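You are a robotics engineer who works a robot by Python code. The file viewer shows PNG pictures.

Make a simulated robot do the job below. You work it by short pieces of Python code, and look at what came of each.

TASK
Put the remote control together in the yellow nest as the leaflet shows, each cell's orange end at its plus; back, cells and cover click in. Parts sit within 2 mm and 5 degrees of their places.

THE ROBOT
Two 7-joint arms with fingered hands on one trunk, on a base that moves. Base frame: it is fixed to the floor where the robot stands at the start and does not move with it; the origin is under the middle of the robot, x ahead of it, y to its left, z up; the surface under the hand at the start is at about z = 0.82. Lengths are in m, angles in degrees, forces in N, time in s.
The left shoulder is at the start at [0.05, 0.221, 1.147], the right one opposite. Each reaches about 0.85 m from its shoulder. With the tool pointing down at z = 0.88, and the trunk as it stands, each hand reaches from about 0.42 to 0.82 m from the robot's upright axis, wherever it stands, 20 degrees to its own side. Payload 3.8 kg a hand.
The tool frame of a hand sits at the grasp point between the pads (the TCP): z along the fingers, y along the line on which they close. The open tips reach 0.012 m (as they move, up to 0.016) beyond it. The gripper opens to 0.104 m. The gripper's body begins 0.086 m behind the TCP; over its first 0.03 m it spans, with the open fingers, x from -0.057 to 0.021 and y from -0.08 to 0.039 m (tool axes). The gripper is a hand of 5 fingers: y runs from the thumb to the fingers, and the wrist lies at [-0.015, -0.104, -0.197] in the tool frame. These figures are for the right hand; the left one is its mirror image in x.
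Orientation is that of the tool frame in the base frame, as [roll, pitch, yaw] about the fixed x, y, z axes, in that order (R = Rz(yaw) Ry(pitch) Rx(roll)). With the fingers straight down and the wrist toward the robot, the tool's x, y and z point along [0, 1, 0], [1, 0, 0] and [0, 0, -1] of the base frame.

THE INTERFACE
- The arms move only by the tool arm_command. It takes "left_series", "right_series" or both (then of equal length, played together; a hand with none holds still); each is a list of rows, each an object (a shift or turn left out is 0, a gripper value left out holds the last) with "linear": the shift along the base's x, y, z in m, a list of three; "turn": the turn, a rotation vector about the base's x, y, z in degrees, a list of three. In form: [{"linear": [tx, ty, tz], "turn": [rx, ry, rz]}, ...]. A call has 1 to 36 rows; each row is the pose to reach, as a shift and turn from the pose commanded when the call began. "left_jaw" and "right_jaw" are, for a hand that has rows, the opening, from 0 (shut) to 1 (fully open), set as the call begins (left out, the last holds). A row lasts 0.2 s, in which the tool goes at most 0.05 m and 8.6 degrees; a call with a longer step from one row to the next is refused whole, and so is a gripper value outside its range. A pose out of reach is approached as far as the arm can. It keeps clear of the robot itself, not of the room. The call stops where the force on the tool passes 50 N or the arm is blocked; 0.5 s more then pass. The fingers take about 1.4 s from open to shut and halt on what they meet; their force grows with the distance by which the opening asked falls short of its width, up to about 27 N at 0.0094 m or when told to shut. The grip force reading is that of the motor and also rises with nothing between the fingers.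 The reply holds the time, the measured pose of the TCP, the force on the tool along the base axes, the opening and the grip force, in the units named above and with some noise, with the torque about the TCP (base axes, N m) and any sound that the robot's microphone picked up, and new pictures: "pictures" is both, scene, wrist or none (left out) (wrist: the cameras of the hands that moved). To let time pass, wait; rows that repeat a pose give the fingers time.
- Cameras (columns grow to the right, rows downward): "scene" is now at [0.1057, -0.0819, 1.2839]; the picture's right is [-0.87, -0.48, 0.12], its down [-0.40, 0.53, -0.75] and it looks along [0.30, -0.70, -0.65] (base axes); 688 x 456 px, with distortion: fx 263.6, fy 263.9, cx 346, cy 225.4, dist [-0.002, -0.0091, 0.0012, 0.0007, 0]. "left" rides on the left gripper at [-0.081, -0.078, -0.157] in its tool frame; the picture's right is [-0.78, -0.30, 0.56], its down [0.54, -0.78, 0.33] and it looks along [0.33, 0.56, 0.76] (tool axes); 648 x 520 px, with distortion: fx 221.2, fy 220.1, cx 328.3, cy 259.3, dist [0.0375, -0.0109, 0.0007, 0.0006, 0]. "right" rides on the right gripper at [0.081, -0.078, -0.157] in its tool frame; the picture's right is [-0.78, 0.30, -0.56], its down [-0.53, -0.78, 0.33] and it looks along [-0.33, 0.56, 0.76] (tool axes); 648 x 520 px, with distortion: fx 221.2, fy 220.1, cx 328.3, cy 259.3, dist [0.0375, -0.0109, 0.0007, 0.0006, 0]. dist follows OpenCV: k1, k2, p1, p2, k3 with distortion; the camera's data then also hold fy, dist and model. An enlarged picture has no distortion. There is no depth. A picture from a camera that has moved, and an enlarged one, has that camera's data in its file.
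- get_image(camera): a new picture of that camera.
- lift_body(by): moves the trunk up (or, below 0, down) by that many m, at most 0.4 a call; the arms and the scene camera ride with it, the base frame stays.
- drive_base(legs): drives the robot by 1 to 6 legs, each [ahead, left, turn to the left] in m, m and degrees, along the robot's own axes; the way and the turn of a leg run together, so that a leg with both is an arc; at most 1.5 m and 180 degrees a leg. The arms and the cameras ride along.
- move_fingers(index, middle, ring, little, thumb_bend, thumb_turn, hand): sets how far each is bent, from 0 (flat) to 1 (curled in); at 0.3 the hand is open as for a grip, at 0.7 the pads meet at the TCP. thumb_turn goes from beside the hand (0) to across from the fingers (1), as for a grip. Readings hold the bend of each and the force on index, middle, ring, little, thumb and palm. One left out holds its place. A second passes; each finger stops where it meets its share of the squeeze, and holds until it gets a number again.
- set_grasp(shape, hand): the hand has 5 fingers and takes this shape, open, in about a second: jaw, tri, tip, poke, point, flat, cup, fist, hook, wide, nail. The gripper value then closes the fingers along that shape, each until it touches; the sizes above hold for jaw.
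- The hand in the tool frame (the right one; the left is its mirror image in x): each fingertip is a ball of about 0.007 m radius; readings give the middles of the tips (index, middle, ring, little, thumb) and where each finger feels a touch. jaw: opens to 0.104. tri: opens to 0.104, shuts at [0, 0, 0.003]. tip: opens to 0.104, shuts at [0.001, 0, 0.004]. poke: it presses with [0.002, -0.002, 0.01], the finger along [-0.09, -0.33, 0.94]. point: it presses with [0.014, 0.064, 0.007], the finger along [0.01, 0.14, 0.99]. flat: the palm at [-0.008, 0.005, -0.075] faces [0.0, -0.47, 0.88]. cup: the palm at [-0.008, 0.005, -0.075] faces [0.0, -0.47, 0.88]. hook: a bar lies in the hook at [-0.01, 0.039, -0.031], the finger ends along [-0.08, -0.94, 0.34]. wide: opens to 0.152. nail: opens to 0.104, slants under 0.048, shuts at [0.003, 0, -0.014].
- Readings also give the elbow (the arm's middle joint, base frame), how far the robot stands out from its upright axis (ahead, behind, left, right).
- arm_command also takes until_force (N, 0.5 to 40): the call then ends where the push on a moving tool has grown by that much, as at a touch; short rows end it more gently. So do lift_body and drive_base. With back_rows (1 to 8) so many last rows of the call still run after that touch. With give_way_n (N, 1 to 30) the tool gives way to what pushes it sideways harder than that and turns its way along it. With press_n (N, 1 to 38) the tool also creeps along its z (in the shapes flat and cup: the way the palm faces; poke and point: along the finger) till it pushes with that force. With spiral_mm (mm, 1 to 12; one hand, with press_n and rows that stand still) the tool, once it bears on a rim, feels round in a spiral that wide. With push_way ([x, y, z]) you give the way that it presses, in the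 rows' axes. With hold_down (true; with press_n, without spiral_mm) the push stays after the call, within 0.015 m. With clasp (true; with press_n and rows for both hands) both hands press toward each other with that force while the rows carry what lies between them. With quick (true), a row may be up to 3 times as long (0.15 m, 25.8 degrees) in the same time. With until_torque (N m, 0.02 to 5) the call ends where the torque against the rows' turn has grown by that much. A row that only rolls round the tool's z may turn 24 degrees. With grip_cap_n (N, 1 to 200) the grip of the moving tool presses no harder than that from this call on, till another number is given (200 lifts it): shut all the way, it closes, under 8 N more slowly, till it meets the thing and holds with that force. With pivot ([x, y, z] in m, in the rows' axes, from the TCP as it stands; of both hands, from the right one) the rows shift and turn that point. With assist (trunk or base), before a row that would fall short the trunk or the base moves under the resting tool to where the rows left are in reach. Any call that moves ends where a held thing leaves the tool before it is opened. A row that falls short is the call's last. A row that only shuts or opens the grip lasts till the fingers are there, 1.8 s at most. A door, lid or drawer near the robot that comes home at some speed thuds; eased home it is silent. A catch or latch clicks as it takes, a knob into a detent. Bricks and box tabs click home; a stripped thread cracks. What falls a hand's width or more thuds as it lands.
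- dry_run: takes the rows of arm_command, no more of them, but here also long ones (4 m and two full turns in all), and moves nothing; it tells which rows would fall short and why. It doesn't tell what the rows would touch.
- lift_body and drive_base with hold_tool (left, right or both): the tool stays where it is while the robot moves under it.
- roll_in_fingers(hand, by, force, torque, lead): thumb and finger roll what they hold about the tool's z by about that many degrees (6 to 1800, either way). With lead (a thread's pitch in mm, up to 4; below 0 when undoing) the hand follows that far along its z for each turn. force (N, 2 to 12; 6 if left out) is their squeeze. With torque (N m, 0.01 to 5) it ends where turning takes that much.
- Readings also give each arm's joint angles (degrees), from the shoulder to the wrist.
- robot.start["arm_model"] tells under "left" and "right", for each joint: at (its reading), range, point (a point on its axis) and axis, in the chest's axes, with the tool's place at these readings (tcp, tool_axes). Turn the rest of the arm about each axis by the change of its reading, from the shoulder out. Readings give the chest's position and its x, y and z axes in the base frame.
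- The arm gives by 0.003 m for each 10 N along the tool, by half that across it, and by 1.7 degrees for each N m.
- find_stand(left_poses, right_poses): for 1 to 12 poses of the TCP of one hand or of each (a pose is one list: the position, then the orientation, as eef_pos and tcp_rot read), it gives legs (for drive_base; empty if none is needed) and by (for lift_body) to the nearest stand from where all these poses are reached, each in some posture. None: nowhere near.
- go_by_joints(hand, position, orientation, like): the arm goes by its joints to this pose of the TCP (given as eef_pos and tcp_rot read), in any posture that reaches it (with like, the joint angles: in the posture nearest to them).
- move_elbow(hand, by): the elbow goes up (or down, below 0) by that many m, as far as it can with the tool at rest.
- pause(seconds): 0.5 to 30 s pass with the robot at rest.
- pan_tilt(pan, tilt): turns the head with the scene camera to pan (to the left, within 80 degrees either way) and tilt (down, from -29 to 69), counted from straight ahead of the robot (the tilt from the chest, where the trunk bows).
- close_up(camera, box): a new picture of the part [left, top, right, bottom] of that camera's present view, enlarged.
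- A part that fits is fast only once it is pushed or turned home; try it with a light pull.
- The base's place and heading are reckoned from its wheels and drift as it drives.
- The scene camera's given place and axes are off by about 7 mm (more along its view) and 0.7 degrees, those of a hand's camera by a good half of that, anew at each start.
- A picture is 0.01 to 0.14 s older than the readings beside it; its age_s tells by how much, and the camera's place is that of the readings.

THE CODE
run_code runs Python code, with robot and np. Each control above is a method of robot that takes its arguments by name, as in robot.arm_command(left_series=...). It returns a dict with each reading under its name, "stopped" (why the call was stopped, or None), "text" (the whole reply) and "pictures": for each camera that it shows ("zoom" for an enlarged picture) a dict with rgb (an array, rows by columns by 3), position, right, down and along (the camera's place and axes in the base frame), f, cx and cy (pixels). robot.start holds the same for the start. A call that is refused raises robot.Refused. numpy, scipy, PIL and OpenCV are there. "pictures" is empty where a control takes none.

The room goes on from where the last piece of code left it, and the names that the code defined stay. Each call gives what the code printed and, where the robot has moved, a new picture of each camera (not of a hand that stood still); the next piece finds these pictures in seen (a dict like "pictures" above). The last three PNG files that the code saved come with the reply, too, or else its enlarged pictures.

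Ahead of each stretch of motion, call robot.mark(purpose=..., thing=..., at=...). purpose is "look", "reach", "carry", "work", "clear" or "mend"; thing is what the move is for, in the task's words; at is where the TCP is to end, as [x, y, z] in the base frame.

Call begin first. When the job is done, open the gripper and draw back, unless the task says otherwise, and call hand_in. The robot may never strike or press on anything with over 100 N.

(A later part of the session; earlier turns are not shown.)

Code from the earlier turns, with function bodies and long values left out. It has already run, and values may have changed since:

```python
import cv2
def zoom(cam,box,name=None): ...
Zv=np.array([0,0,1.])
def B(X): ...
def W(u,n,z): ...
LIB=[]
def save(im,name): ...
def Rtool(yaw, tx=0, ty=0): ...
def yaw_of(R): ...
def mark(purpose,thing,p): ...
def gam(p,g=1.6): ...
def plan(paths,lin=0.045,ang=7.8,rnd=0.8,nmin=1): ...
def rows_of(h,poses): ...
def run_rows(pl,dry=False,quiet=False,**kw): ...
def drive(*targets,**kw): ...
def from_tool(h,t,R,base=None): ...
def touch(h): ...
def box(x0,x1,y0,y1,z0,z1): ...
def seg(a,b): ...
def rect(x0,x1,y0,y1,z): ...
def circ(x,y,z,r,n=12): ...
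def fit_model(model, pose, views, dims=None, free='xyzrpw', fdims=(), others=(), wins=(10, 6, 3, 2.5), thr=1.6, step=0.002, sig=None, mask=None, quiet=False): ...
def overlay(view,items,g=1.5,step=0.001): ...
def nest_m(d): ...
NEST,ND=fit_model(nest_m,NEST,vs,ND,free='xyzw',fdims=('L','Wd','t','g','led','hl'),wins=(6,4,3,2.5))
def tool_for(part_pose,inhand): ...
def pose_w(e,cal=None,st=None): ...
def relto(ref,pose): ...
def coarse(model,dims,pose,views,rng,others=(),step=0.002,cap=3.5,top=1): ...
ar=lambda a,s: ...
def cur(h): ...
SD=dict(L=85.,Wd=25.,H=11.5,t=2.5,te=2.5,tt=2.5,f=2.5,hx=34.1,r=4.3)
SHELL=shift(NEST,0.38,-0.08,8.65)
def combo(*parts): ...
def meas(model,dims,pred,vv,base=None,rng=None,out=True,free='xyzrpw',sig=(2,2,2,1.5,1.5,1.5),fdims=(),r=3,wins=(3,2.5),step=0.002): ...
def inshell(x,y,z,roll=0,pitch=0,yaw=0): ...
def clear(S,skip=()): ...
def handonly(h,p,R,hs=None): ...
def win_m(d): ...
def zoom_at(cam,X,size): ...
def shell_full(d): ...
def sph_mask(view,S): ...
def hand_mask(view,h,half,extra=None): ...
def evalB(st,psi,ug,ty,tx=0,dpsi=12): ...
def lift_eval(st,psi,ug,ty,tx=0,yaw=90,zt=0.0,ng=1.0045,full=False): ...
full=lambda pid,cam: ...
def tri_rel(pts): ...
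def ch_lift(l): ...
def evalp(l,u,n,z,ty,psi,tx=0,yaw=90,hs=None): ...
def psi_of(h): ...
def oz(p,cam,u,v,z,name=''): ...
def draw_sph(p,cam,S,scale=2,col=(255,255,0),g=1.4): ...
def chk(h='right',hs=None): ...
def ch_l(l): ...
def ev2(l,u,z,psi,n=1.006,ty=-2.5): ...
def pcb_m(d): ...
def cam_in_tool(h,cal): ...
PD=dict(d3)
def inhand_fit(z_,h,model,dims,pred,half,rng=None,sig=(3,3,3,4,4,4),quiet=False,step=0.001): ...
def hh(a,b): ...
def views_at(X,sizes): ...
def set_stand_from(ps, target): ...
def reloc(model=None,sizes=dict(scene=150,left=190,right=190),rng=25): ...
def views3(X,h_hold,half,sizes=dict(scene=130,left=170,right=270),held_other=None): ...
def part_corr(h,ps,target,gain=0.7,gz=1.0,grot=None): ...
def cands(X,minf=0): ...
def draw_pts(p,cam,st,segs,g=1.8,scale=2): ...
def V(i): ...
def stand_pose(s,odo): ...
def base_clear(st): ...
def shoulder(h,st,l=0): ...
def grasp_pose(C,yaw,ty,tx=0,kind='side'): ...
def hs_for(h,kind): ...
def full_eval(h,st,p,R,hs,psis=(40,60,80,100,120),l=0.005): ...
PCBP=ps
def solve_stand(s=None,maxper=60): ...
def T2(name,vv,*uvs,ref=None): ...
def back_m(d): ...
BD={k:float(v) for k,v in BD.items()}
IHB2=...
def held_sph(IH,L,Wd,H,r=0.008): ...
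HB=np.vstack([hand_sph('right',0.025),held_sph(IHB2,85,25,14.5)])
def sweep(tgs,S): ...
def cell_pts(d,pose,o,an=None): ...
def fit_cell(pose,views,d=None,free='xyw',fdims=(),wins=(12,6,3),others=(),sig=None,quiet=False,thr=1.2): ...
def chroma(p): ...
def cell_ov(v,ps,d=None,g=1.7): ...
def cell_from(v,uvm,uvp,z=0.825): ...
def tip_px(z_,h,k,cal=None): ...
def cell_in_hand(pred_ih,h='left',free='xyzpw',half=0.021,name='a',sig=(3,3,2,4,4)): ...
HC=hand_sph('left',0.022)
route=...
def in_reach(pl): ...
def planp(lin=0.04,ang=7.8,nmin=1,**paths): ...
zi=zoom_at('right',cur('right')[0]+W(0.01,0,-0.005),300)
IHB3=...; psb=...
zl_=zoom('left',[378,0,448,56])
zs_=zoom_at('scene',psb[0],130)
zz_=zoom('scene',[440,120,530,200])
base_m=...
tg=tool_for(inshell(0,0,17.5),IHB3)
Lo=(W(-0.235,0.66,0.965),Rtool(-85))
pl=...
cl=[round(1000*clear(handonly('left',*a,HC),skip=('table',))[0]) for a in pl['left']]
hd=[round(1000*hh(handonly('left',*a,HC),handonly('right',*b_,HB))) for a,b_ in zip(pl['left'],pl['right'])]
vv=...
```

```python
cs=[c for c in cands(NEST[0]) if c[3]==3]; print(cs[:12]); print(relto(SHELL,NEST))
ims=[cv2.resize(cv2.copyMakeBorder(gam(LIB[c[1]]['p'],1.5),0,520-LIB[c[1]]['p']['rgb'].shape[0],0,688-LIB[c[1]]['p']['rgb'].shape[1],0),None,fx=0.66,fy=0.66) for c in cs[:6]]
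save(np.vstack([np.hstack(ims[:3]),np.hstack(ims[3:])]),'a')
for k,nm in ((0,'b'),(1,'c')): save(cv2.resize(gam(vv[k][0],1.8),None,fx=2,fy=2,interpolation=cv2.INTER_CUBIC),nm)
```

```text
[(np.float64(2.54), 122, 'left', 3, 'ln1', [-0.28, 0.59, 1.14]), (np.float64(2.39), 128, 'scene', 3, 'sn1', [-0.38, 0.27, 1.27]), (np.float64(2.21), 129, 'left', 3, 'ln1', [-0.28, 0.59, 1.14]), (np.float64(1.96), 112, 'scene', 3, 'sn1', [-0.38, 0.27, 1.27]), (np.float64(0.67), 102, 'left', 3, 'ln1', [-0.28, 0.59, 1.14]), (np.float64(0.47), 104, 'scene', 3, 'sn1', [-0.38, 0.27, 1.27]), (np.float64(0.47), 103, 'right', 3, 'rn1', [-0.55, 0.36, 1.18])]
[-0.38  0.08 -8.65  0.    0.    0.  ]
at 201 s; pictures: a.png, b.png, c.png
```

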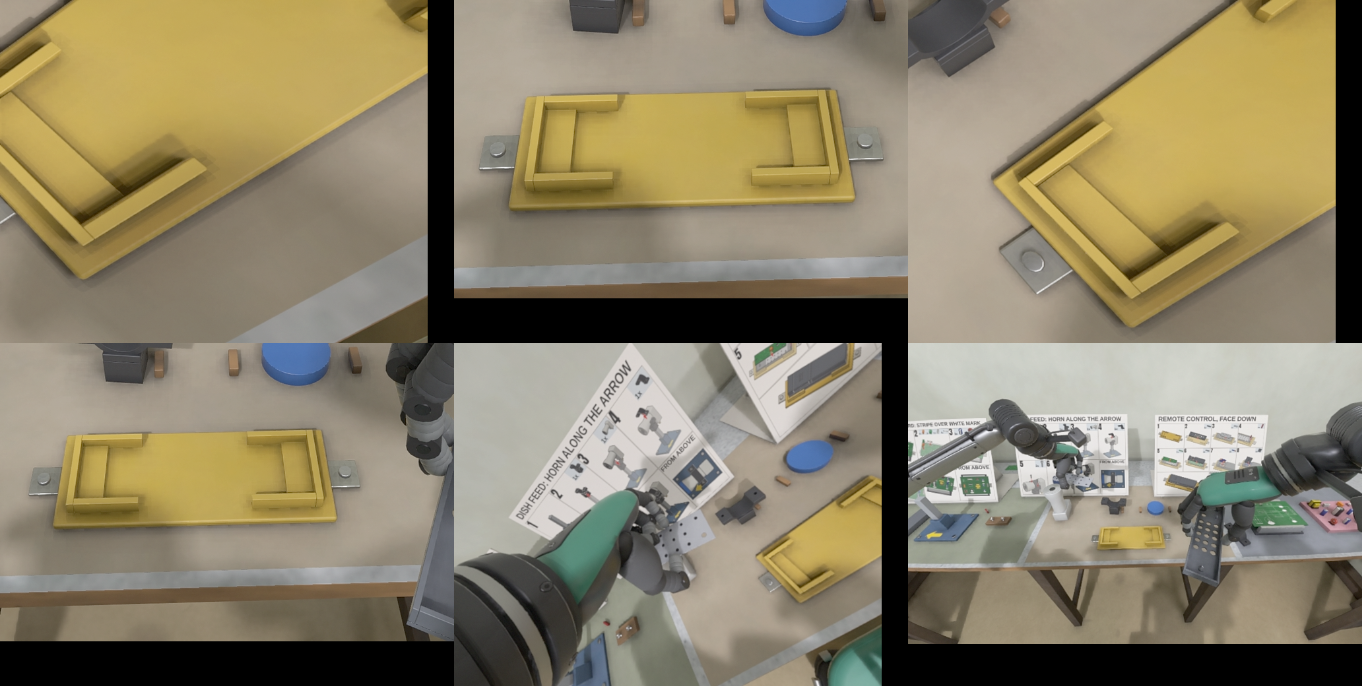

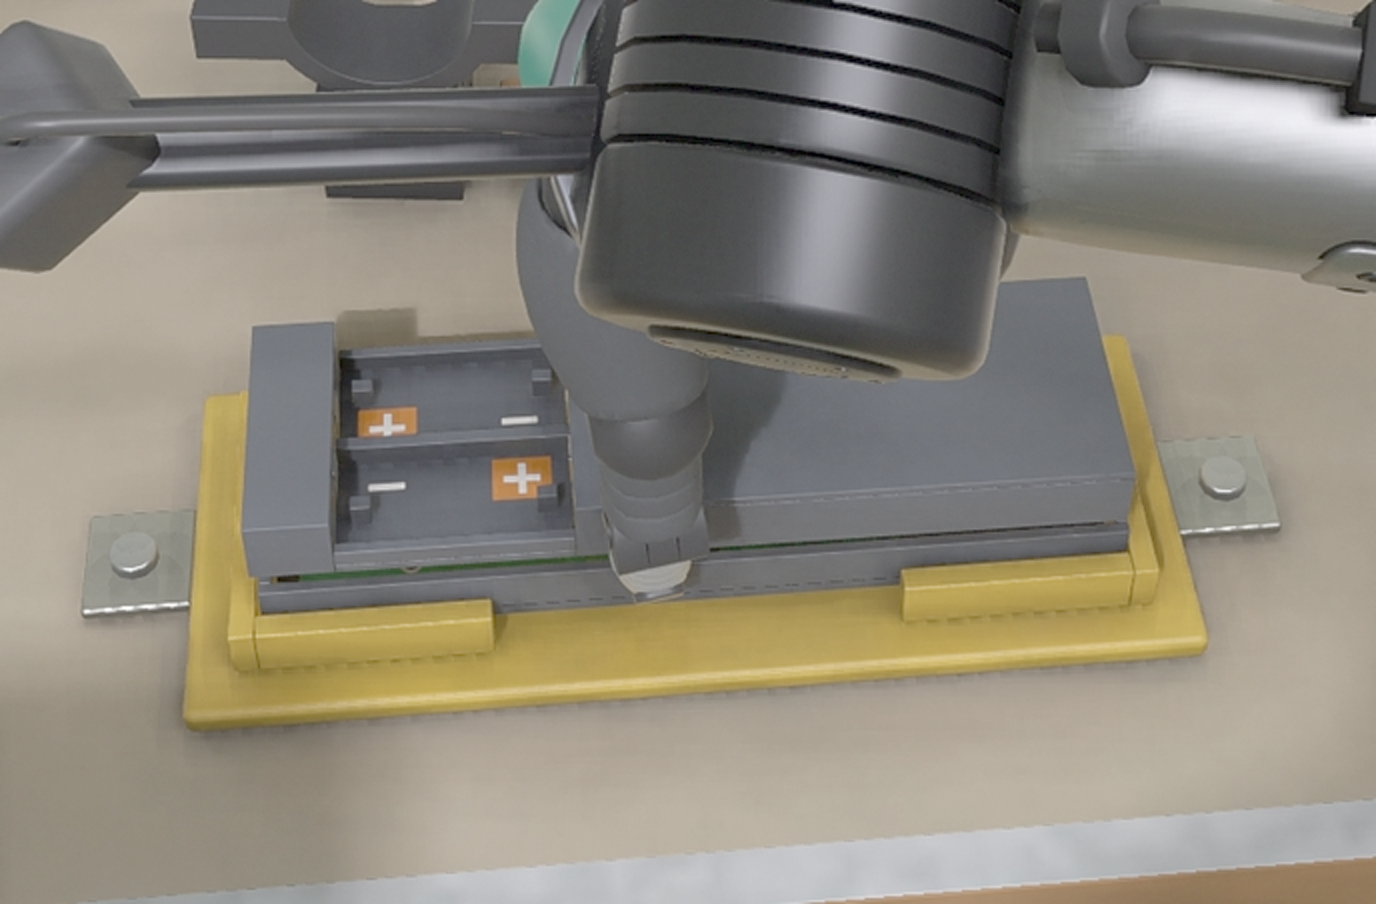

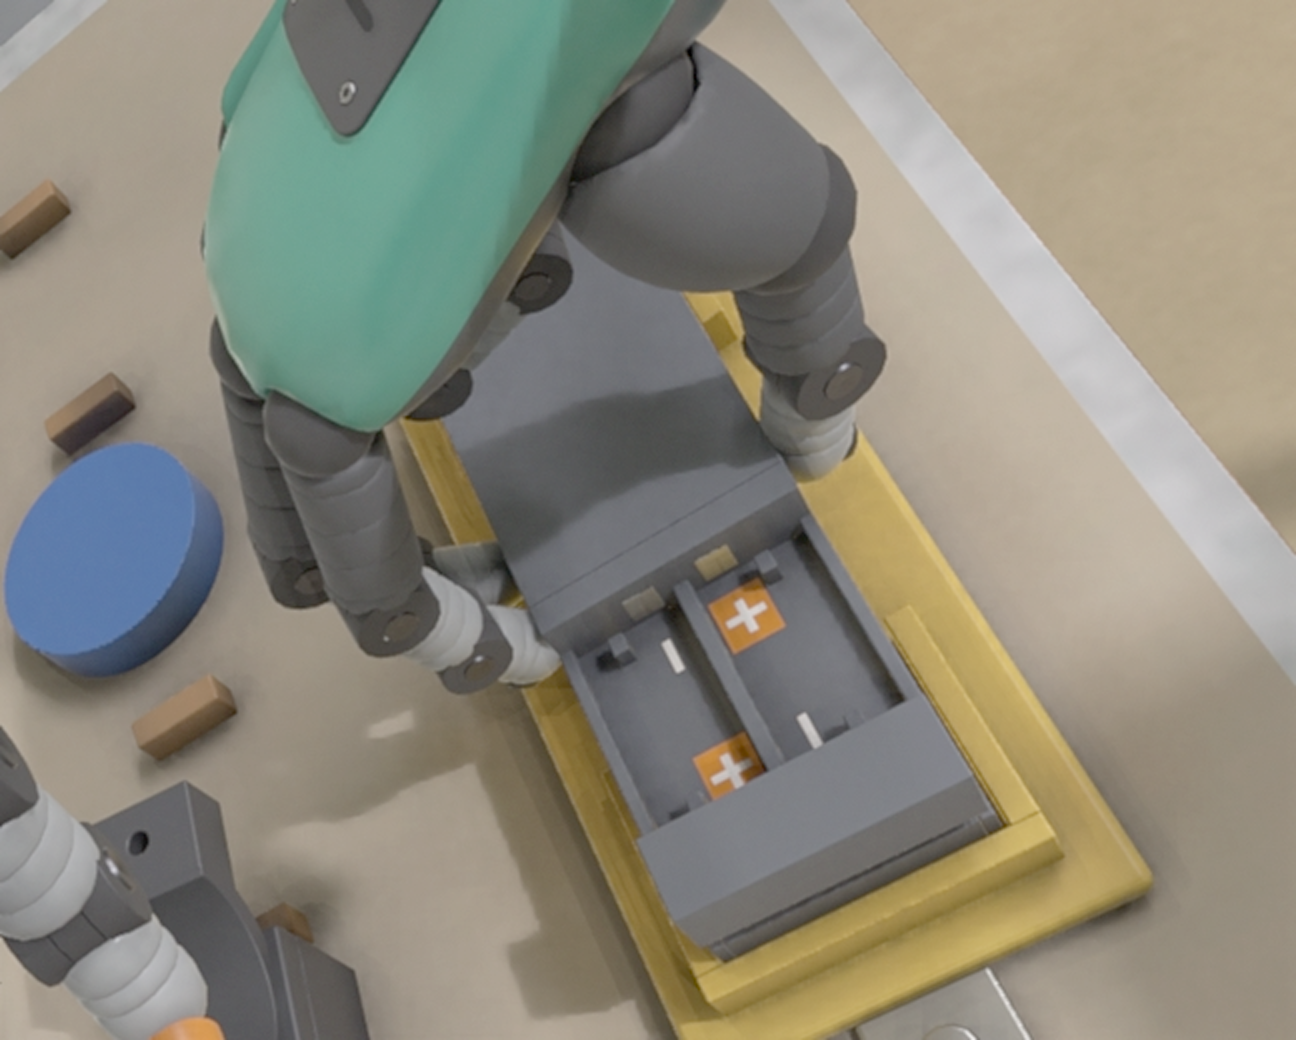

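```python
def extra_m(d):
    S=[];Bx=[box(-d['pL'],d['pL'],-d['pW'],d['pW'],d['z0'],d['hp'])]
    S+=[seg((-d['pL']+3,-d['pW'],d['z0']),(d['pL']-3,-d['pW'],d['z0'])),seg((-d['pL']+3,d['pW'],d['hp']),(d['pL']-3,d['pW'],d['hp']))]
    for a in (1,-1):
        S+=[seg((a*d['pL'],-d['pW']+3,d['hp']),(a*d['pL'],d['pW']-3,d['hp']))]
        S+=[seg((a*(d['pL']+2),d['tw'],d['tz']),(a*d['tL'],d['tw'],d['tz'])),seg((a*(d['pL']+2),-d['tw'],d['z0']),(a*d['tL'],-d['tw'],d['z0'])),seg((a*d['tL'],-d['tw'],d['tz']),(a*d['tL'],d['tw'],d['tz']))]
        S+=circ(a*d['bx'],0,d['bz'],d['br'])
        for b in (1,-1):
            if b<0: S+=[seg((a*ND['g'],b*(ND['Wd']+ND['t']),d['hp']),(a*ND['L'],b*(ND['Wd']+ND['t']),d['hp']))]
    return S,Bx
ED=dict(pL=98.5,pW=38.5,z0=0.3,hp=4.2,tw=11.5,tL=121,tz=1.5,bx=110,bz=4.5,br=4.3)
vn=[(dict(LIB[i]['p']),LIB[i]['cam'],3) for i in (128,112,129,122)]
for v in vn:
    v[0].pop('_mask',None); v[0].pop('_fix',None)
    c=coarse(nest_m,ND,NEST,[v],dict(x=ar(3,0.4),y=ar(3,0.4),z=ar(2,1),w=ar(0.3,0.3)))
    (t,R),_=fit_model(nest_m,c,[v],ND,sig=(1,1,1,.1,.1,.15),wins=(3,2.5)); Rc_,tc_=pose_w(dict(p=v[0],cam=v[1],stand=3)); D=NEST[1]@R.T; v[0]['_fix']=(D@Rc_,NEST[0]+D@(tc_-t))
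_,ED=fit_model(extra_m,NEST,vn,ED,free='',fdims=tuple(ED),wins=(7,4,3),others=[(NEST,nest_m(ND)[1][1:])],step=0.0015,sig=[2,2,.5,1,2,3,.7,3,1.5,1])
ims=[cv2.copyMakeBorder(overlay(v,[(extra_m(ED),NEST),(nest_m(ND),NEST)]),0,520-v[0]['rgb'].shape[0],0,688-v[0]['rgb'].shape[1],0) for v in vn]
save(np.vstack([np.hstack(ims[:2]),np.hstack(ims[2:])]),'a')
```

```text
fit [-370.9  594.   820.3] yaw -89.40 pitch(x end up) -0.0 roll(y side up) -0.4 {} n 351 inl 1.00 med 0.13
fit [-370.9  594.   820.3] yaw -89.41 pitch(x end up) -0.0 roll(y side up) -0.4 {} n 351 inl 0.99 med 0.09
fit [-371.2  594.9  819.5] yaw -89.42 pitch(x end up) -0.0 roll(y side up) 0.0 {} n 186 inl 0.97 med 0.21
fit [-371.2  594.9  819.5] yaw -89.38 pitch(x end up) -0.0 roll(y side up) 0.0 {} n 137 inl 0.82 med 0.22
fit [-371.1  594.9  819.2] yaw -89.40 pitch(x end up) 0.0 roll(y side up) 0.0 {'pL': np.float64(99.37), 'pW': np.float64(38.66), 'z0': np.float64(0.95), 'hp': np.float64(4.62), 'tw': np.float64(11.9), 'tL': np.float64(121.91), 'tz': np.float64(1.22), 'bx': np.float64(111.95), 'bz': np.float64(4.0), 'br': np.float64(4.63)} n 1113 inl 0.92 med 0.26
at 201 s; pictures: a.png
```

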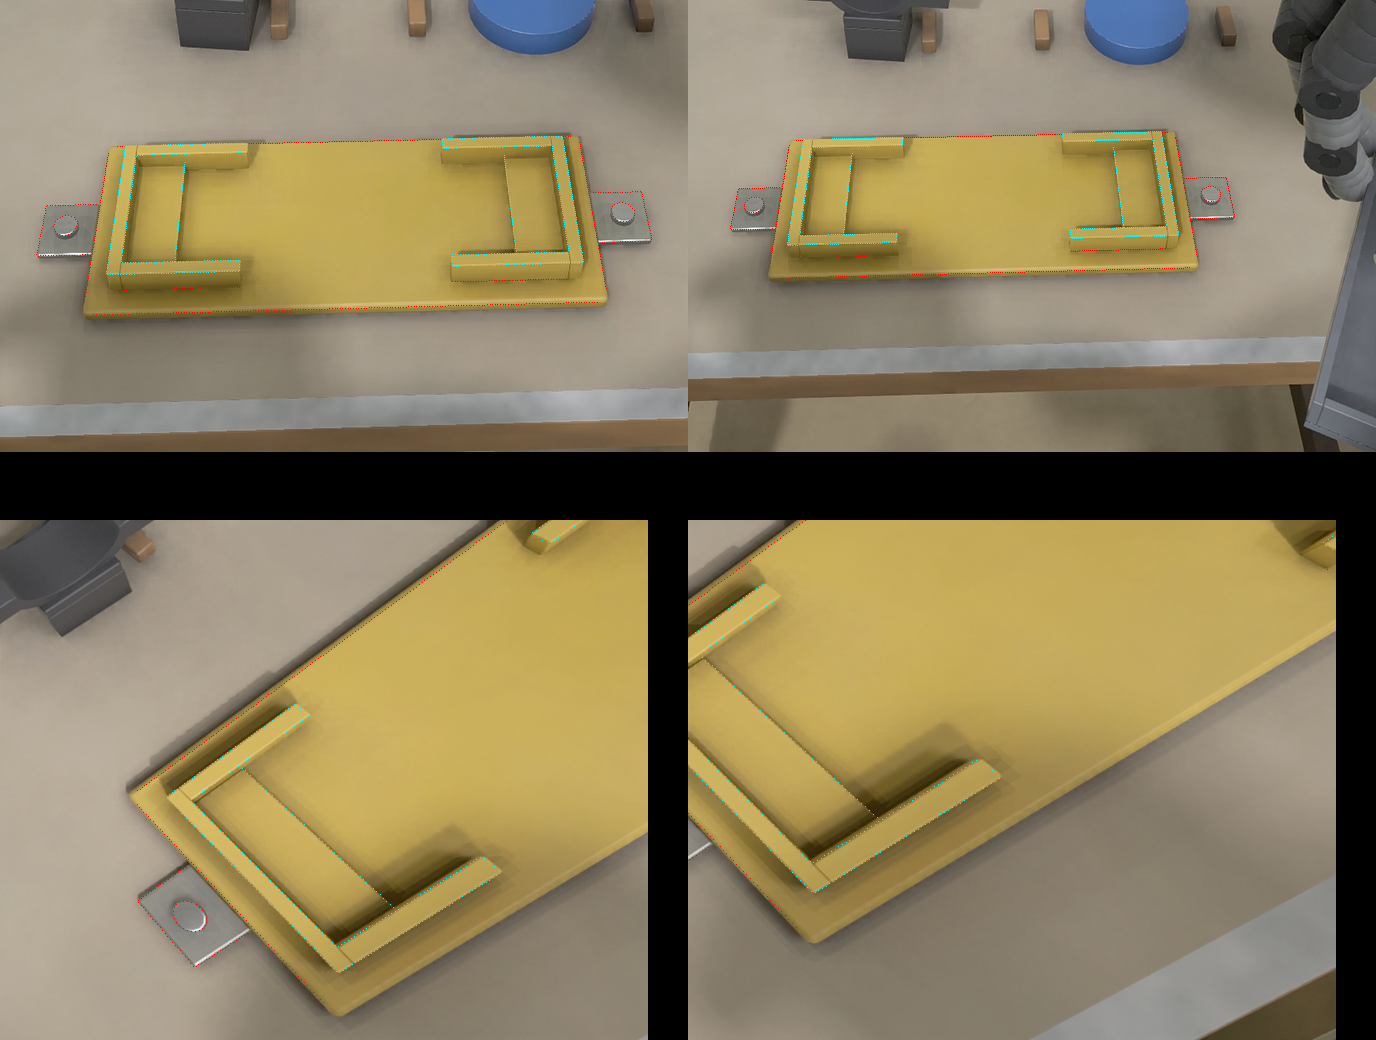

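```python
sh_out=(rect(-85,85,-25,25,11.5)+[seg((x,y,6.5),(x,y,11.5)) for x in (-85,85) for y in (-25,25)],[box(-85,85,-25,25,0,11.5)])
nm_=nest_m(ND); ex_=extra_m(ED)
ex_=([s for s in ex_[0] if not (abs(s[0][0])>0.098 and abs(s[0][0])<0.1 and s[0][0]==s[1][0] and s[0][0]<0)]+[seg((-ED['pL']+0.3,-35,1),(-ED['pL']+0.3,35,1))][:0],ex_[1])
ref_m=combo((nm_,NEST),(ex_,NEST),(sh_out,SHELL))
def align3(v,model,pose,others=(),r=3,rs=0.25):
    v[0].pop('_fix',None); c=coarse(model,{},pose,[v],dict(x=ar(r,0.4),y=ar(r,0.4),z=ar(2,1),w=ar(0.3,0.3)),others,step=0.0015)
    (t,R),_=fit_model(model,c,[v],{},sig=(1,1,1,rs,rs,rs),others=others,wins=(3,2.5),step=0.001,quiet=True)
    Rc,tc=pose_w(dict(p=v[0],cam=v[1],stand=v[2])); D=pose[1]@R.T; v[0]['_fix']=(D@Rc,pose[0]+D@(tc-t)); return relto(pose,(t,R))
def meas2(model,dims,pred,vv,ref=None,rng=None,out=True,free='xyzrpw',sig=(2,2,2,1.5,1.5,1.5),step=0.001,r=3):
    ref=ref or ref_m; ps=pred; bo=[(SHELL,ref({})[1])]
    for it in range(2):
        al=[align3(v,ref,SHELL,[(ps,model(dims)[1])],r=r) for v in vv]
        c=coarse(model,dims,ps,vv,rng or dict(x=ar(2,0.5),y=ar(2,0.5),z=ar(2,0.5),p=ar(1,0.5),w=ar(0.6,0.3)),bo,step=0.002) if it==0 else ps
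        sg=[s for ch,s in zip('xyzrpw',sig) if ch in free]
        ps,_=fit_model(model,c,vv,dims,free=free,wins=(3,2.5),sig=sg,others=bo,step=step,quiet=it==0)
    print('pred',relto(SHELL,pred),'\nmeas',relto(SHELL,ps))
    for k in range(len(vv)): print('   w/o',vv[k][1],relto(SHELL,fit_model(model,ps,vv[:k]+vv[k+1:],dims,free=free,wins=(2.5,),sig=sg,others=bo,quiet=True,step=step)[0]),' align',al[k])
    if out:
        for v,nm in zip(vv,'abc'): save(cv2.resize(overlay(v,[(model(dims),ps),(ref({}),SHELL)],g=1.8),None,fx=1.5,fy=1.5,interpolation=cv2.INTER_NEAREST),nm)
    return ps
def views_b(X=None,sizes=dict(scene=135,left=200,right=320),hr=0.025,hl=0.022):
    vv=views_at(inshell(-5,0,10)[0] if X is None else X,sizes)
    for v in vv:
        hand_mask(v,'right',hr,extra=np.array([[*(cur('right')[0]+cur('right')[1]@np.array([-0.015,-0.104,-0.197])),0.046]])); m=v[0]['_mask']; hand_mask(v,'left',hl); v[0]['_mask']=m|v[0]['_mask']
    return vv
vv=views_b(); ps=meas2(back_m,BD,from_tool('right',*IHB3),vv)
```

```text
fit [-370.5  594.9  844.3] yaw -89.79 pitch(x end up) 0.1 roll(y side up) 2.1 {} n 2032 inl 0.87 med 0.35
pred [-0.07  0.25 16.51  0.3  -0.2   0.04] 
meas [-0.94  0.07 16.42  2.11 -0.15 -0.38]
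   w/o scene [-0.86  0.12 15.99  1.83 -0.04 -0.4 ]  align [ 0.08 -0.42  0.68 -1.81  0.13  0.12]
   w/o left [-0.93 -0.08 16.61  2.22  0.03 -0.35]  align [-0.33  0.56  3.49  0.15  1.02  0.29]
   w/o right [-1.03  0.16 16.38  2.45 -0.12 -0.38]  align [ 1.15  0.28 -1.51  0.14  0.04  0.02]
at 201 s; pictures: a.png, b.png, c.png
```

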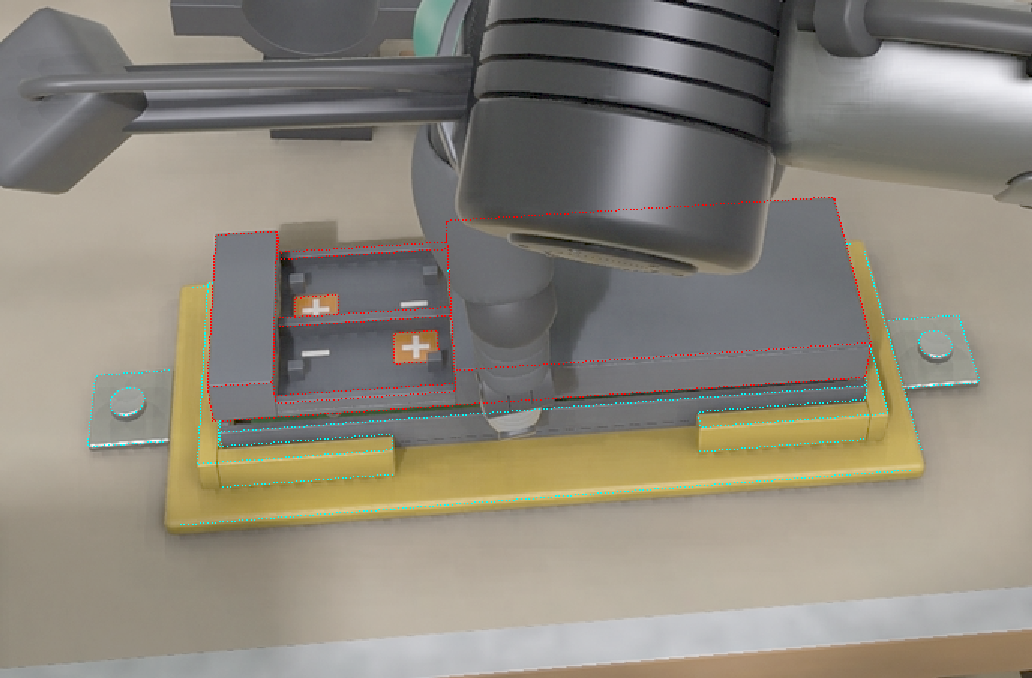

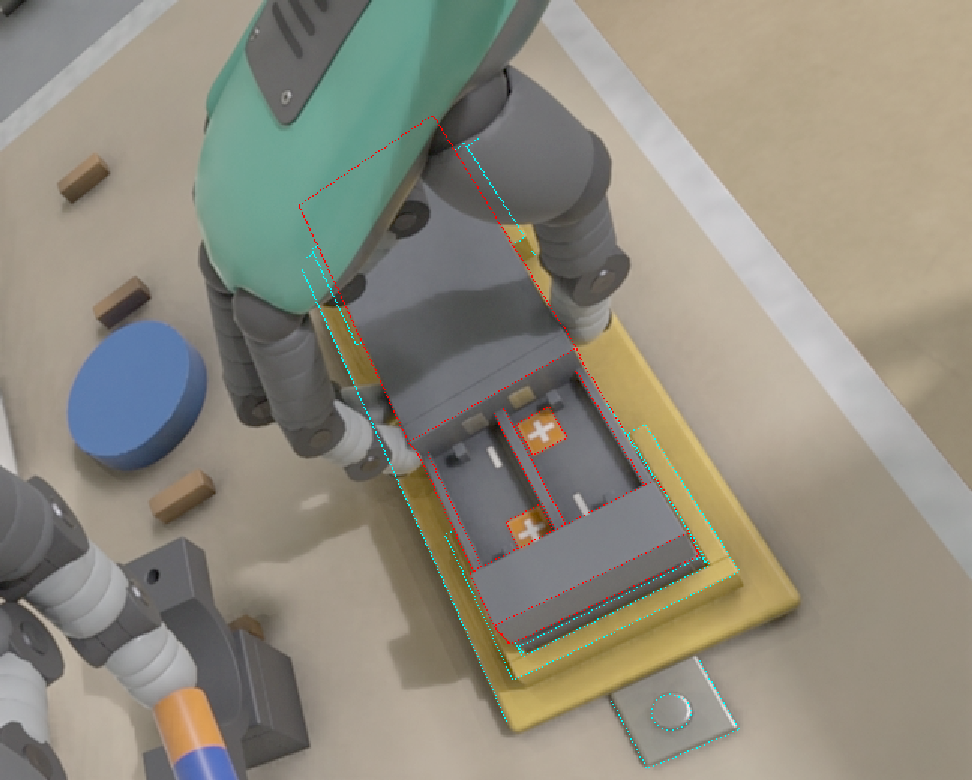

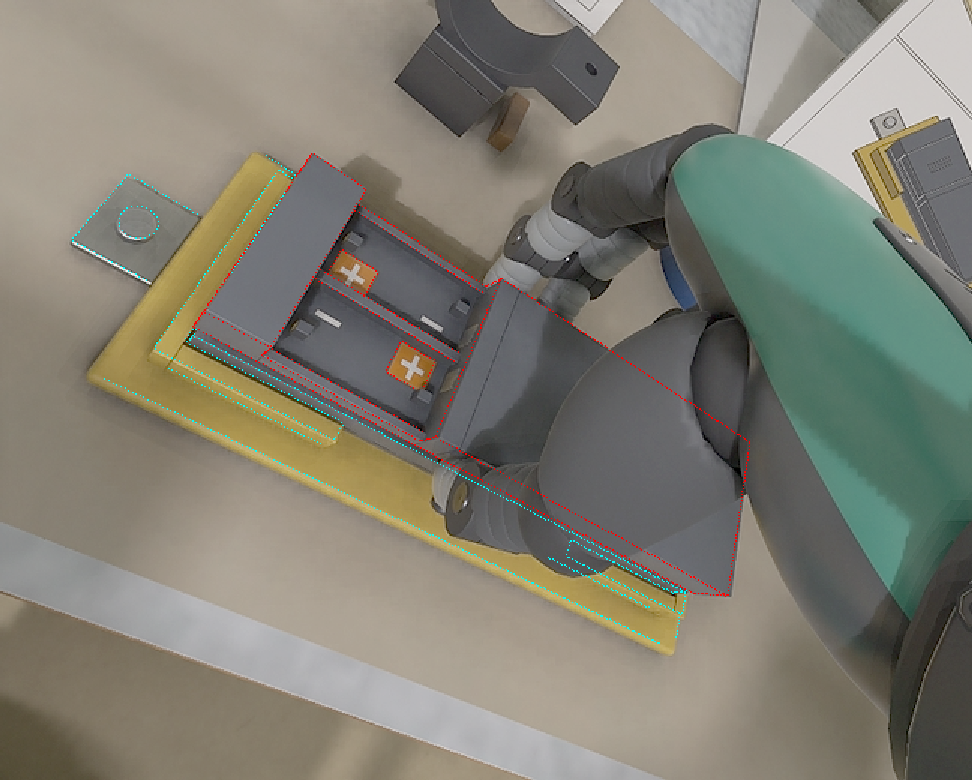

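```python
def align3(v,model,pose,others=(),r=3,rs=0.15):
    v[0].pop('_fix',None); c=coarse(model,{},pose,[v],dict(x=ar(r,0.4),y=ar(r,0.4),z=ar(2,1),w=ar(0.3,0.3)),others,step=0.0015)
    (t,R),_=fit_model(model,c,[v],{},free='xyzw',sig=(1,1,1,rs),others=others,wins=(3,2.5),step=0.001,quiet=True)
    Rc,tc=pose_w(dict(p=v[0],cam=v[1],stand=v[2])); D=pose[1]@R.T; v[0]['_fix']=(D@Rc,pose[0]+D@(tc-t)); return relto(pose,(t,R))
ps=meas2(back_m,BD,ps,vv,out=False)
for v in vv: print(v[1],relto(SHELL,fit_model(back_m,ps,[v],BD,wins=(2.5,),sig=(2,2,2,1.5,1.5,1.5),others=[(SHELL,ref_m({})[1])],quiet=True,step=0.001)[0]))
zi=zoom_at('right',cur('right')[0]+W(0.01,0,-0.005),300)
IHB4,psb,v_=inhand_fit(zi,'right',back_m,BD,IHB3,0.025,rng=dict(x=ar(1,0.5),y=ar(1,0.5),z=ar(1,1),p=ar(1,1),r=ar(3,1.5)))
print(relto(SHELL,psb))
zA=zoom_at('left',inshell(-85,0,14)[0],66); zB=zoom_at('scene',inshell(-78,-25,14)[0],44); zC=zoom_at('scene',inshell(78,-25,14)[0],44); zD=zoom_at('right',inshell(-85,-20,14)[0],70)
save(cv2.resize(gam(zA,2.0),None,fx=2,fy=2,interpolation=cv2.INTER_CUBIC),'a'); save(np.hstack([gam(zB,2.0),gam(zC,2.0)]),'b'); save(gam(zD,2.0),'c')
```

```text
fit [-370.6  594.8  844.1] yaw -89.67 pitch(x end up) -0.1 roll(y side up) 1.1 {} n 2032 inl 0.86 med 0.35
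pred [-0.94  0.07 16.42  2.11 -0.15 -0.38] 
meas [-0.87  0.01 16.25  1.09  0.12 -0.27]
   w/o scene [-0.91  0.21 15.65  1.78  0.54 -0.24]  align [0.03 0.32 0.83 0.   0.   0.02]
   w/o left [-0.86 -0.18 16.53  1.13  0.05 -0.33]  align [-0.29  0.28  5.24  0.    0.    0.12]
   w/o right [-0.92  0.04 16.07  0.84  0.17 -0.24]  align [ 1.14  0.3  -1.61  0.    0.    0.  ]
scene [-0.91 -0.14 16.32  0.85 -0.06 -0.4 ]
left [ 0.85  0.26 12.27  0.85  0.25 -0.41]
right [-0.9  -0.82 17.8   0.64  0.16 -0.36]
fit [-371.7  594.3  844.1] yaw -89.76 pitch(x end up) -0.2 roll(y side up) 0.6 {} n 661 inl 0.97 med 0.14
in hand [-8.2 -1.5 11.9] vs pred [-0.15 -0.22  0.29  0.35  0.36 -0.37]
[ 0.22 -0.57 16.26  0.61  0.17 -0.36]
at 201 s; pictures: a.png, b.png, c.png
```

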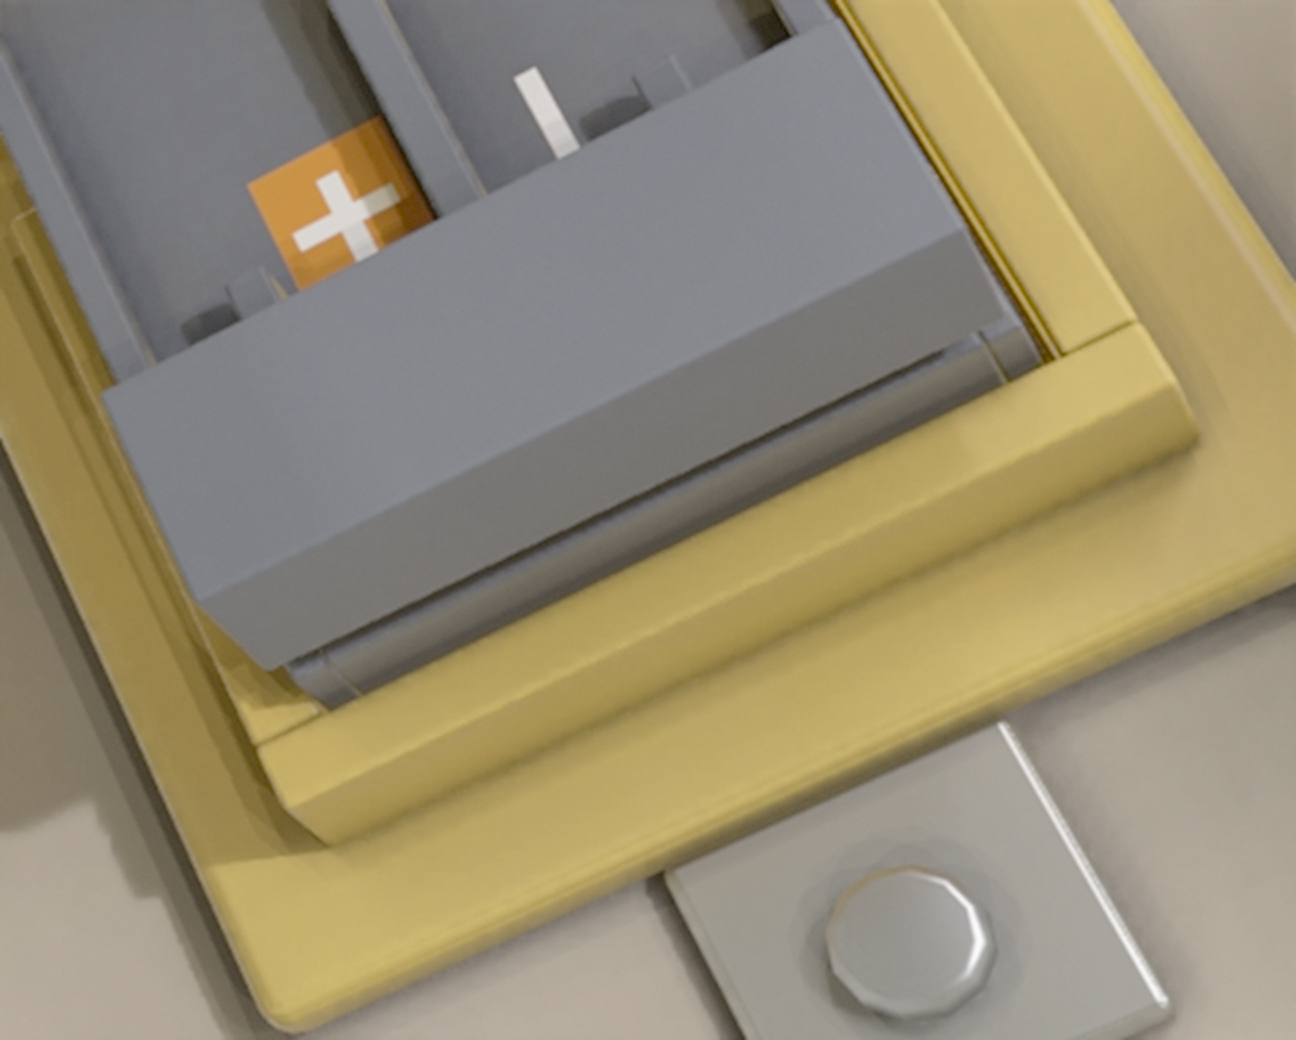

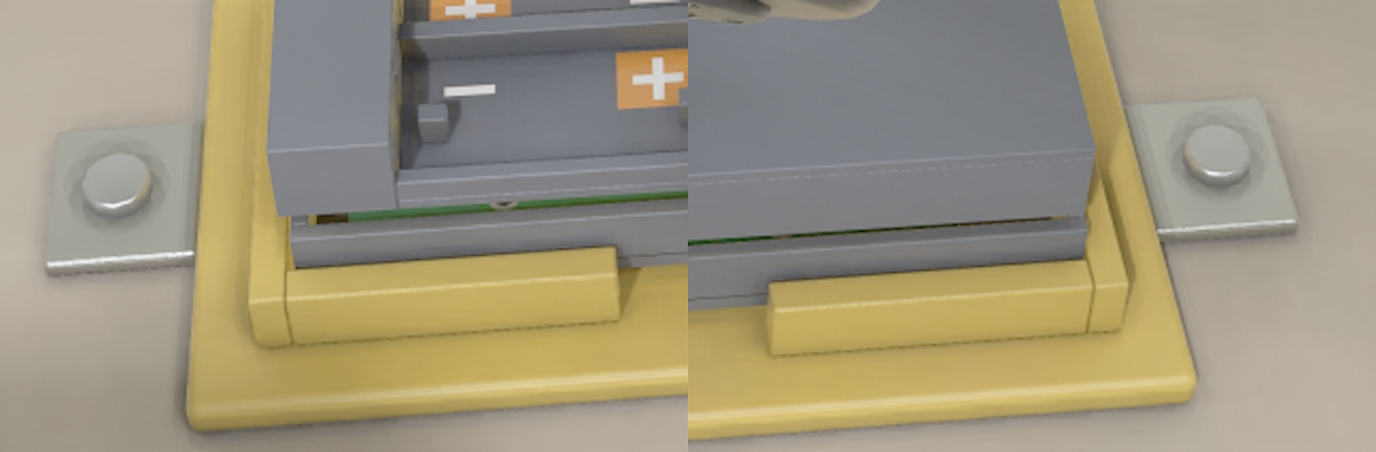

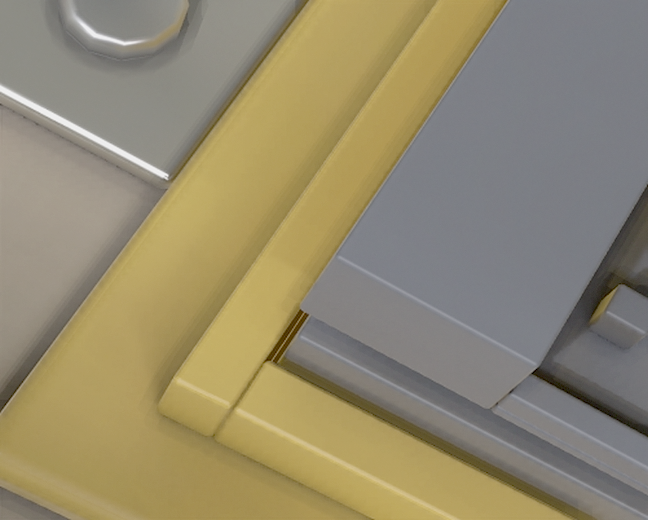

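```python
ps=inshell(-0.9,-0.1,16.4,roll=0.8,pitch=0.1,yaw=-0.35)
tg=part_corr('right',ps,inshell(0,0,15.4),0.7,grot=0.7)
r=run_rows({'right':[(tg[0]+Zv*0.0004,tg[1]),tg]})
def meas_back(pred):
    global vv
    vv=views_b(); ps=meas2(back_m,BD,pred,vv,out=False)
    for v in vv: print('   only',v[1],relto(SHELL,fit_model(back_m,ps,[v],BD,free='xyrpw',wins=(2.5,),sig=(2,2,1.5,1.5,1.5),others=[(SHELL,ref_m({})[1])],quiet=True,step=0.001)[0]))
    zA=zoom_at('left',inshell(-85,0,14)[0],66); zB=zoom_at('scene',inshell(-78,-25,14)[0],44); zC=zoom_at('scene',inshell(78,-25,14)[0],44); zD=zoom_at('right',inshell(-85,-20,14)[0],70)
    save(np.hstack([gam(zA,2.0),gam(zD,2.0)]),'a'); save(np.hstack([gam(zB,2.0),gam(zC,2.0)]),'b'); save(overlay(vv[0],[(back_m(BD),ps),(ref_m({}),SHELL)],g=1.8),'c')
    return ps
ps=meas_back(inshell(0,0,15.4))
```

```text
t 201.4 stopped: None
  right [-0.364   0.5966  0.8559] yaw 0.4 tilt [-0.4  0.3] F [ 1.1  0.2 -0.2] w 0.0429 g 12.2 ff [6.1, 6.5, 0.0, 0.0, 12.6, 0.0] 
     q [74.8, 30.6, -81.6, 108.9, 33.8, -82.4, 75.9] elb [-0.689  0.377  1.047]
  > right joints allow a turn about the tool's z of: [100.0, -200.0]
fit [-371.8  595.4  843.5] yaw -89.75 pitch(x end up) -0.2 roll(y side up) 0.5 {} n 2084 inl 0.90 med 0.35
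pred [ 0.   0.  15.4  0.   0.   0. ] 
meas [ 0.37  0.54 15.69  0.47  0.15 -0.35]
   w/o scene [ 0.25  0.48 15.71  0.65  0.34 -0.4 ]  align [0.12 0.34 0.8  0.   0.   0.03]
   w/o left [ 0.38  0.52 15.77  0.6   0.09 -0.39]  align [-0.78  0.68  4.71  0.    0.    0.16]
   w/o right [ 0.37  0.54 15.55  0.24  0.2  -0.31]  align [ 0.68  0.12 -0.95  0.    0.    0.13]
   only scene [ 0.38  0.48 15.69  0.34  0.09 -0.37]
   only left [-0.23  0.47 15.69 -0.65  0.77 -0.22]
   only right [ 0.22  0.39 15.68  0.73  0.82 -0.3 ]
at 201 s; pictures: scene, a.png, b.png, c.png
```

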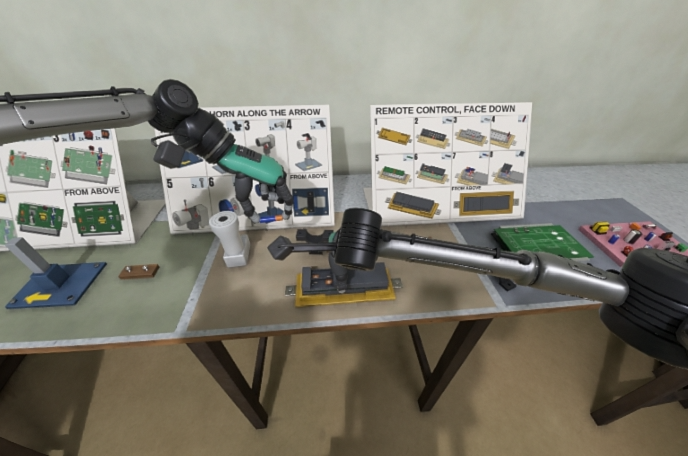

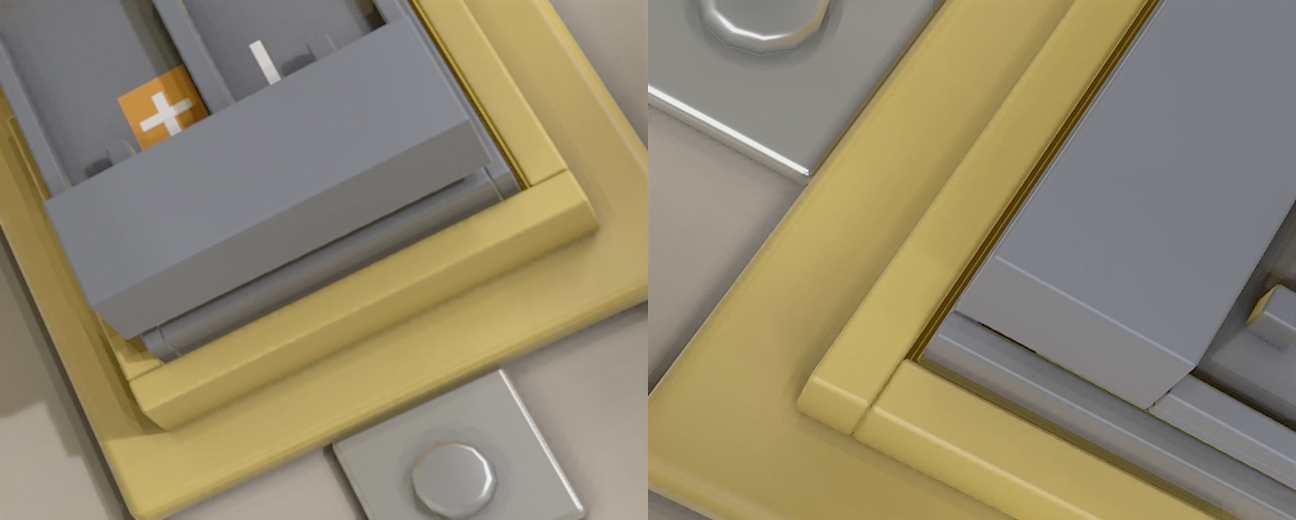

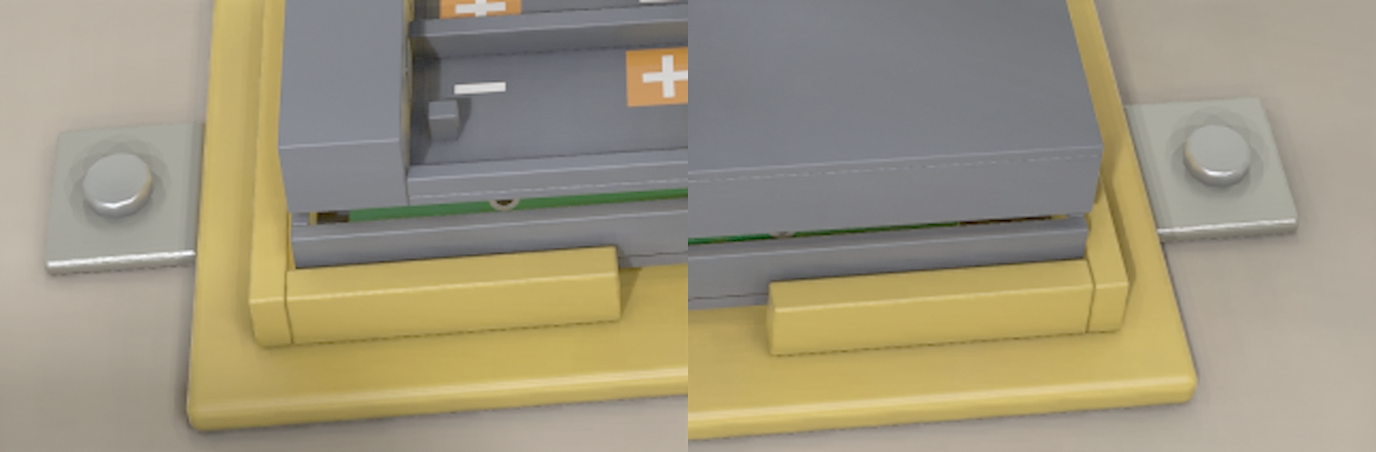

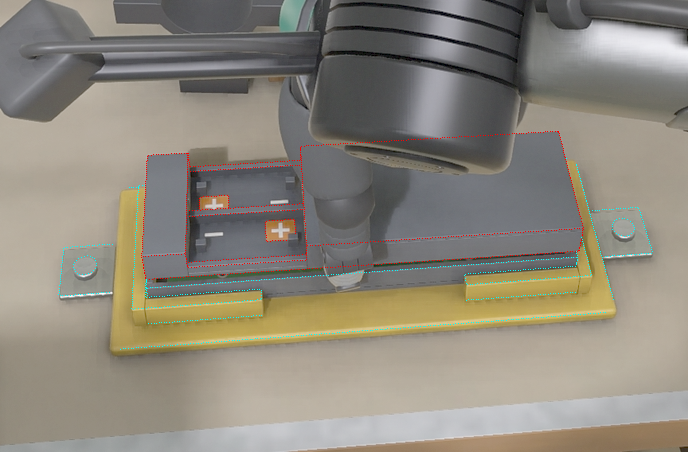

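```python
tg=part_corr('right',ps,inshell(0,0,14.9),0.6,grot=1.0)
r=run_rows({'right':[(tg[0]+Zv*0.0003,tg[1]),tg]})
ps=meas_back(inshell(0,0,14.9))
```

```text
t 201.9 stopped: None
  right [-0.3647  0.5961  0.8557] yaw 0.9 tilt [0.1 0.4] F [-0.4  0.5 -0.8] w 0.0429 g 12.2 ff [6.1, 6.4, 0.0, 0.0, 12.5, 0.0] 
     q [74.8, 30.8, -81.5, 108.8, 34.5, -82.1, 75.3] elb [-0.689  0.377  1.047]
  > right joints allow a turn about the tool's z of: [100.0, -200.0]
fit [-371.5  594.9  842.2] yaw -88.99 pitch(x end up) -0.4 roll(y side up) -0.0 {} n 2097 inl 0.73 med 0.54
pred [ 0.   0.  14.9  0.   0.   0. ] 
meas [ 0.02  0.06 14.4  -0.01  0.41  0.41]
   w/o scene [-0.09  0.27 15.95 -0.44  0.01  0.5 ]  align [0.16 0.37 0.79 0.   0.   0.01]
   w/o left [ 0.01  0.88 13.47  0.22  0.2   0.23]  align [-0.88  0.68  5.03  0.    0.    0.12]
   w/o right [ 0.15 -0.19 14.6  -0.22  0.24  0.28]  align [ 1.84 -1.68  0.42  0.    0.   -0.54]
   only scene [ 0.14  0.01 14.4  -0.08 -0.08  0.05]
   only left [ 1.16 -0.23 14.4  -0.77 -0.8   0.2 ]
   only right [-0.11  1.02 14.41  0.12  0.62  0.7 ]
at 202 s; pictures: scene, a.png, b.png, c.png
```

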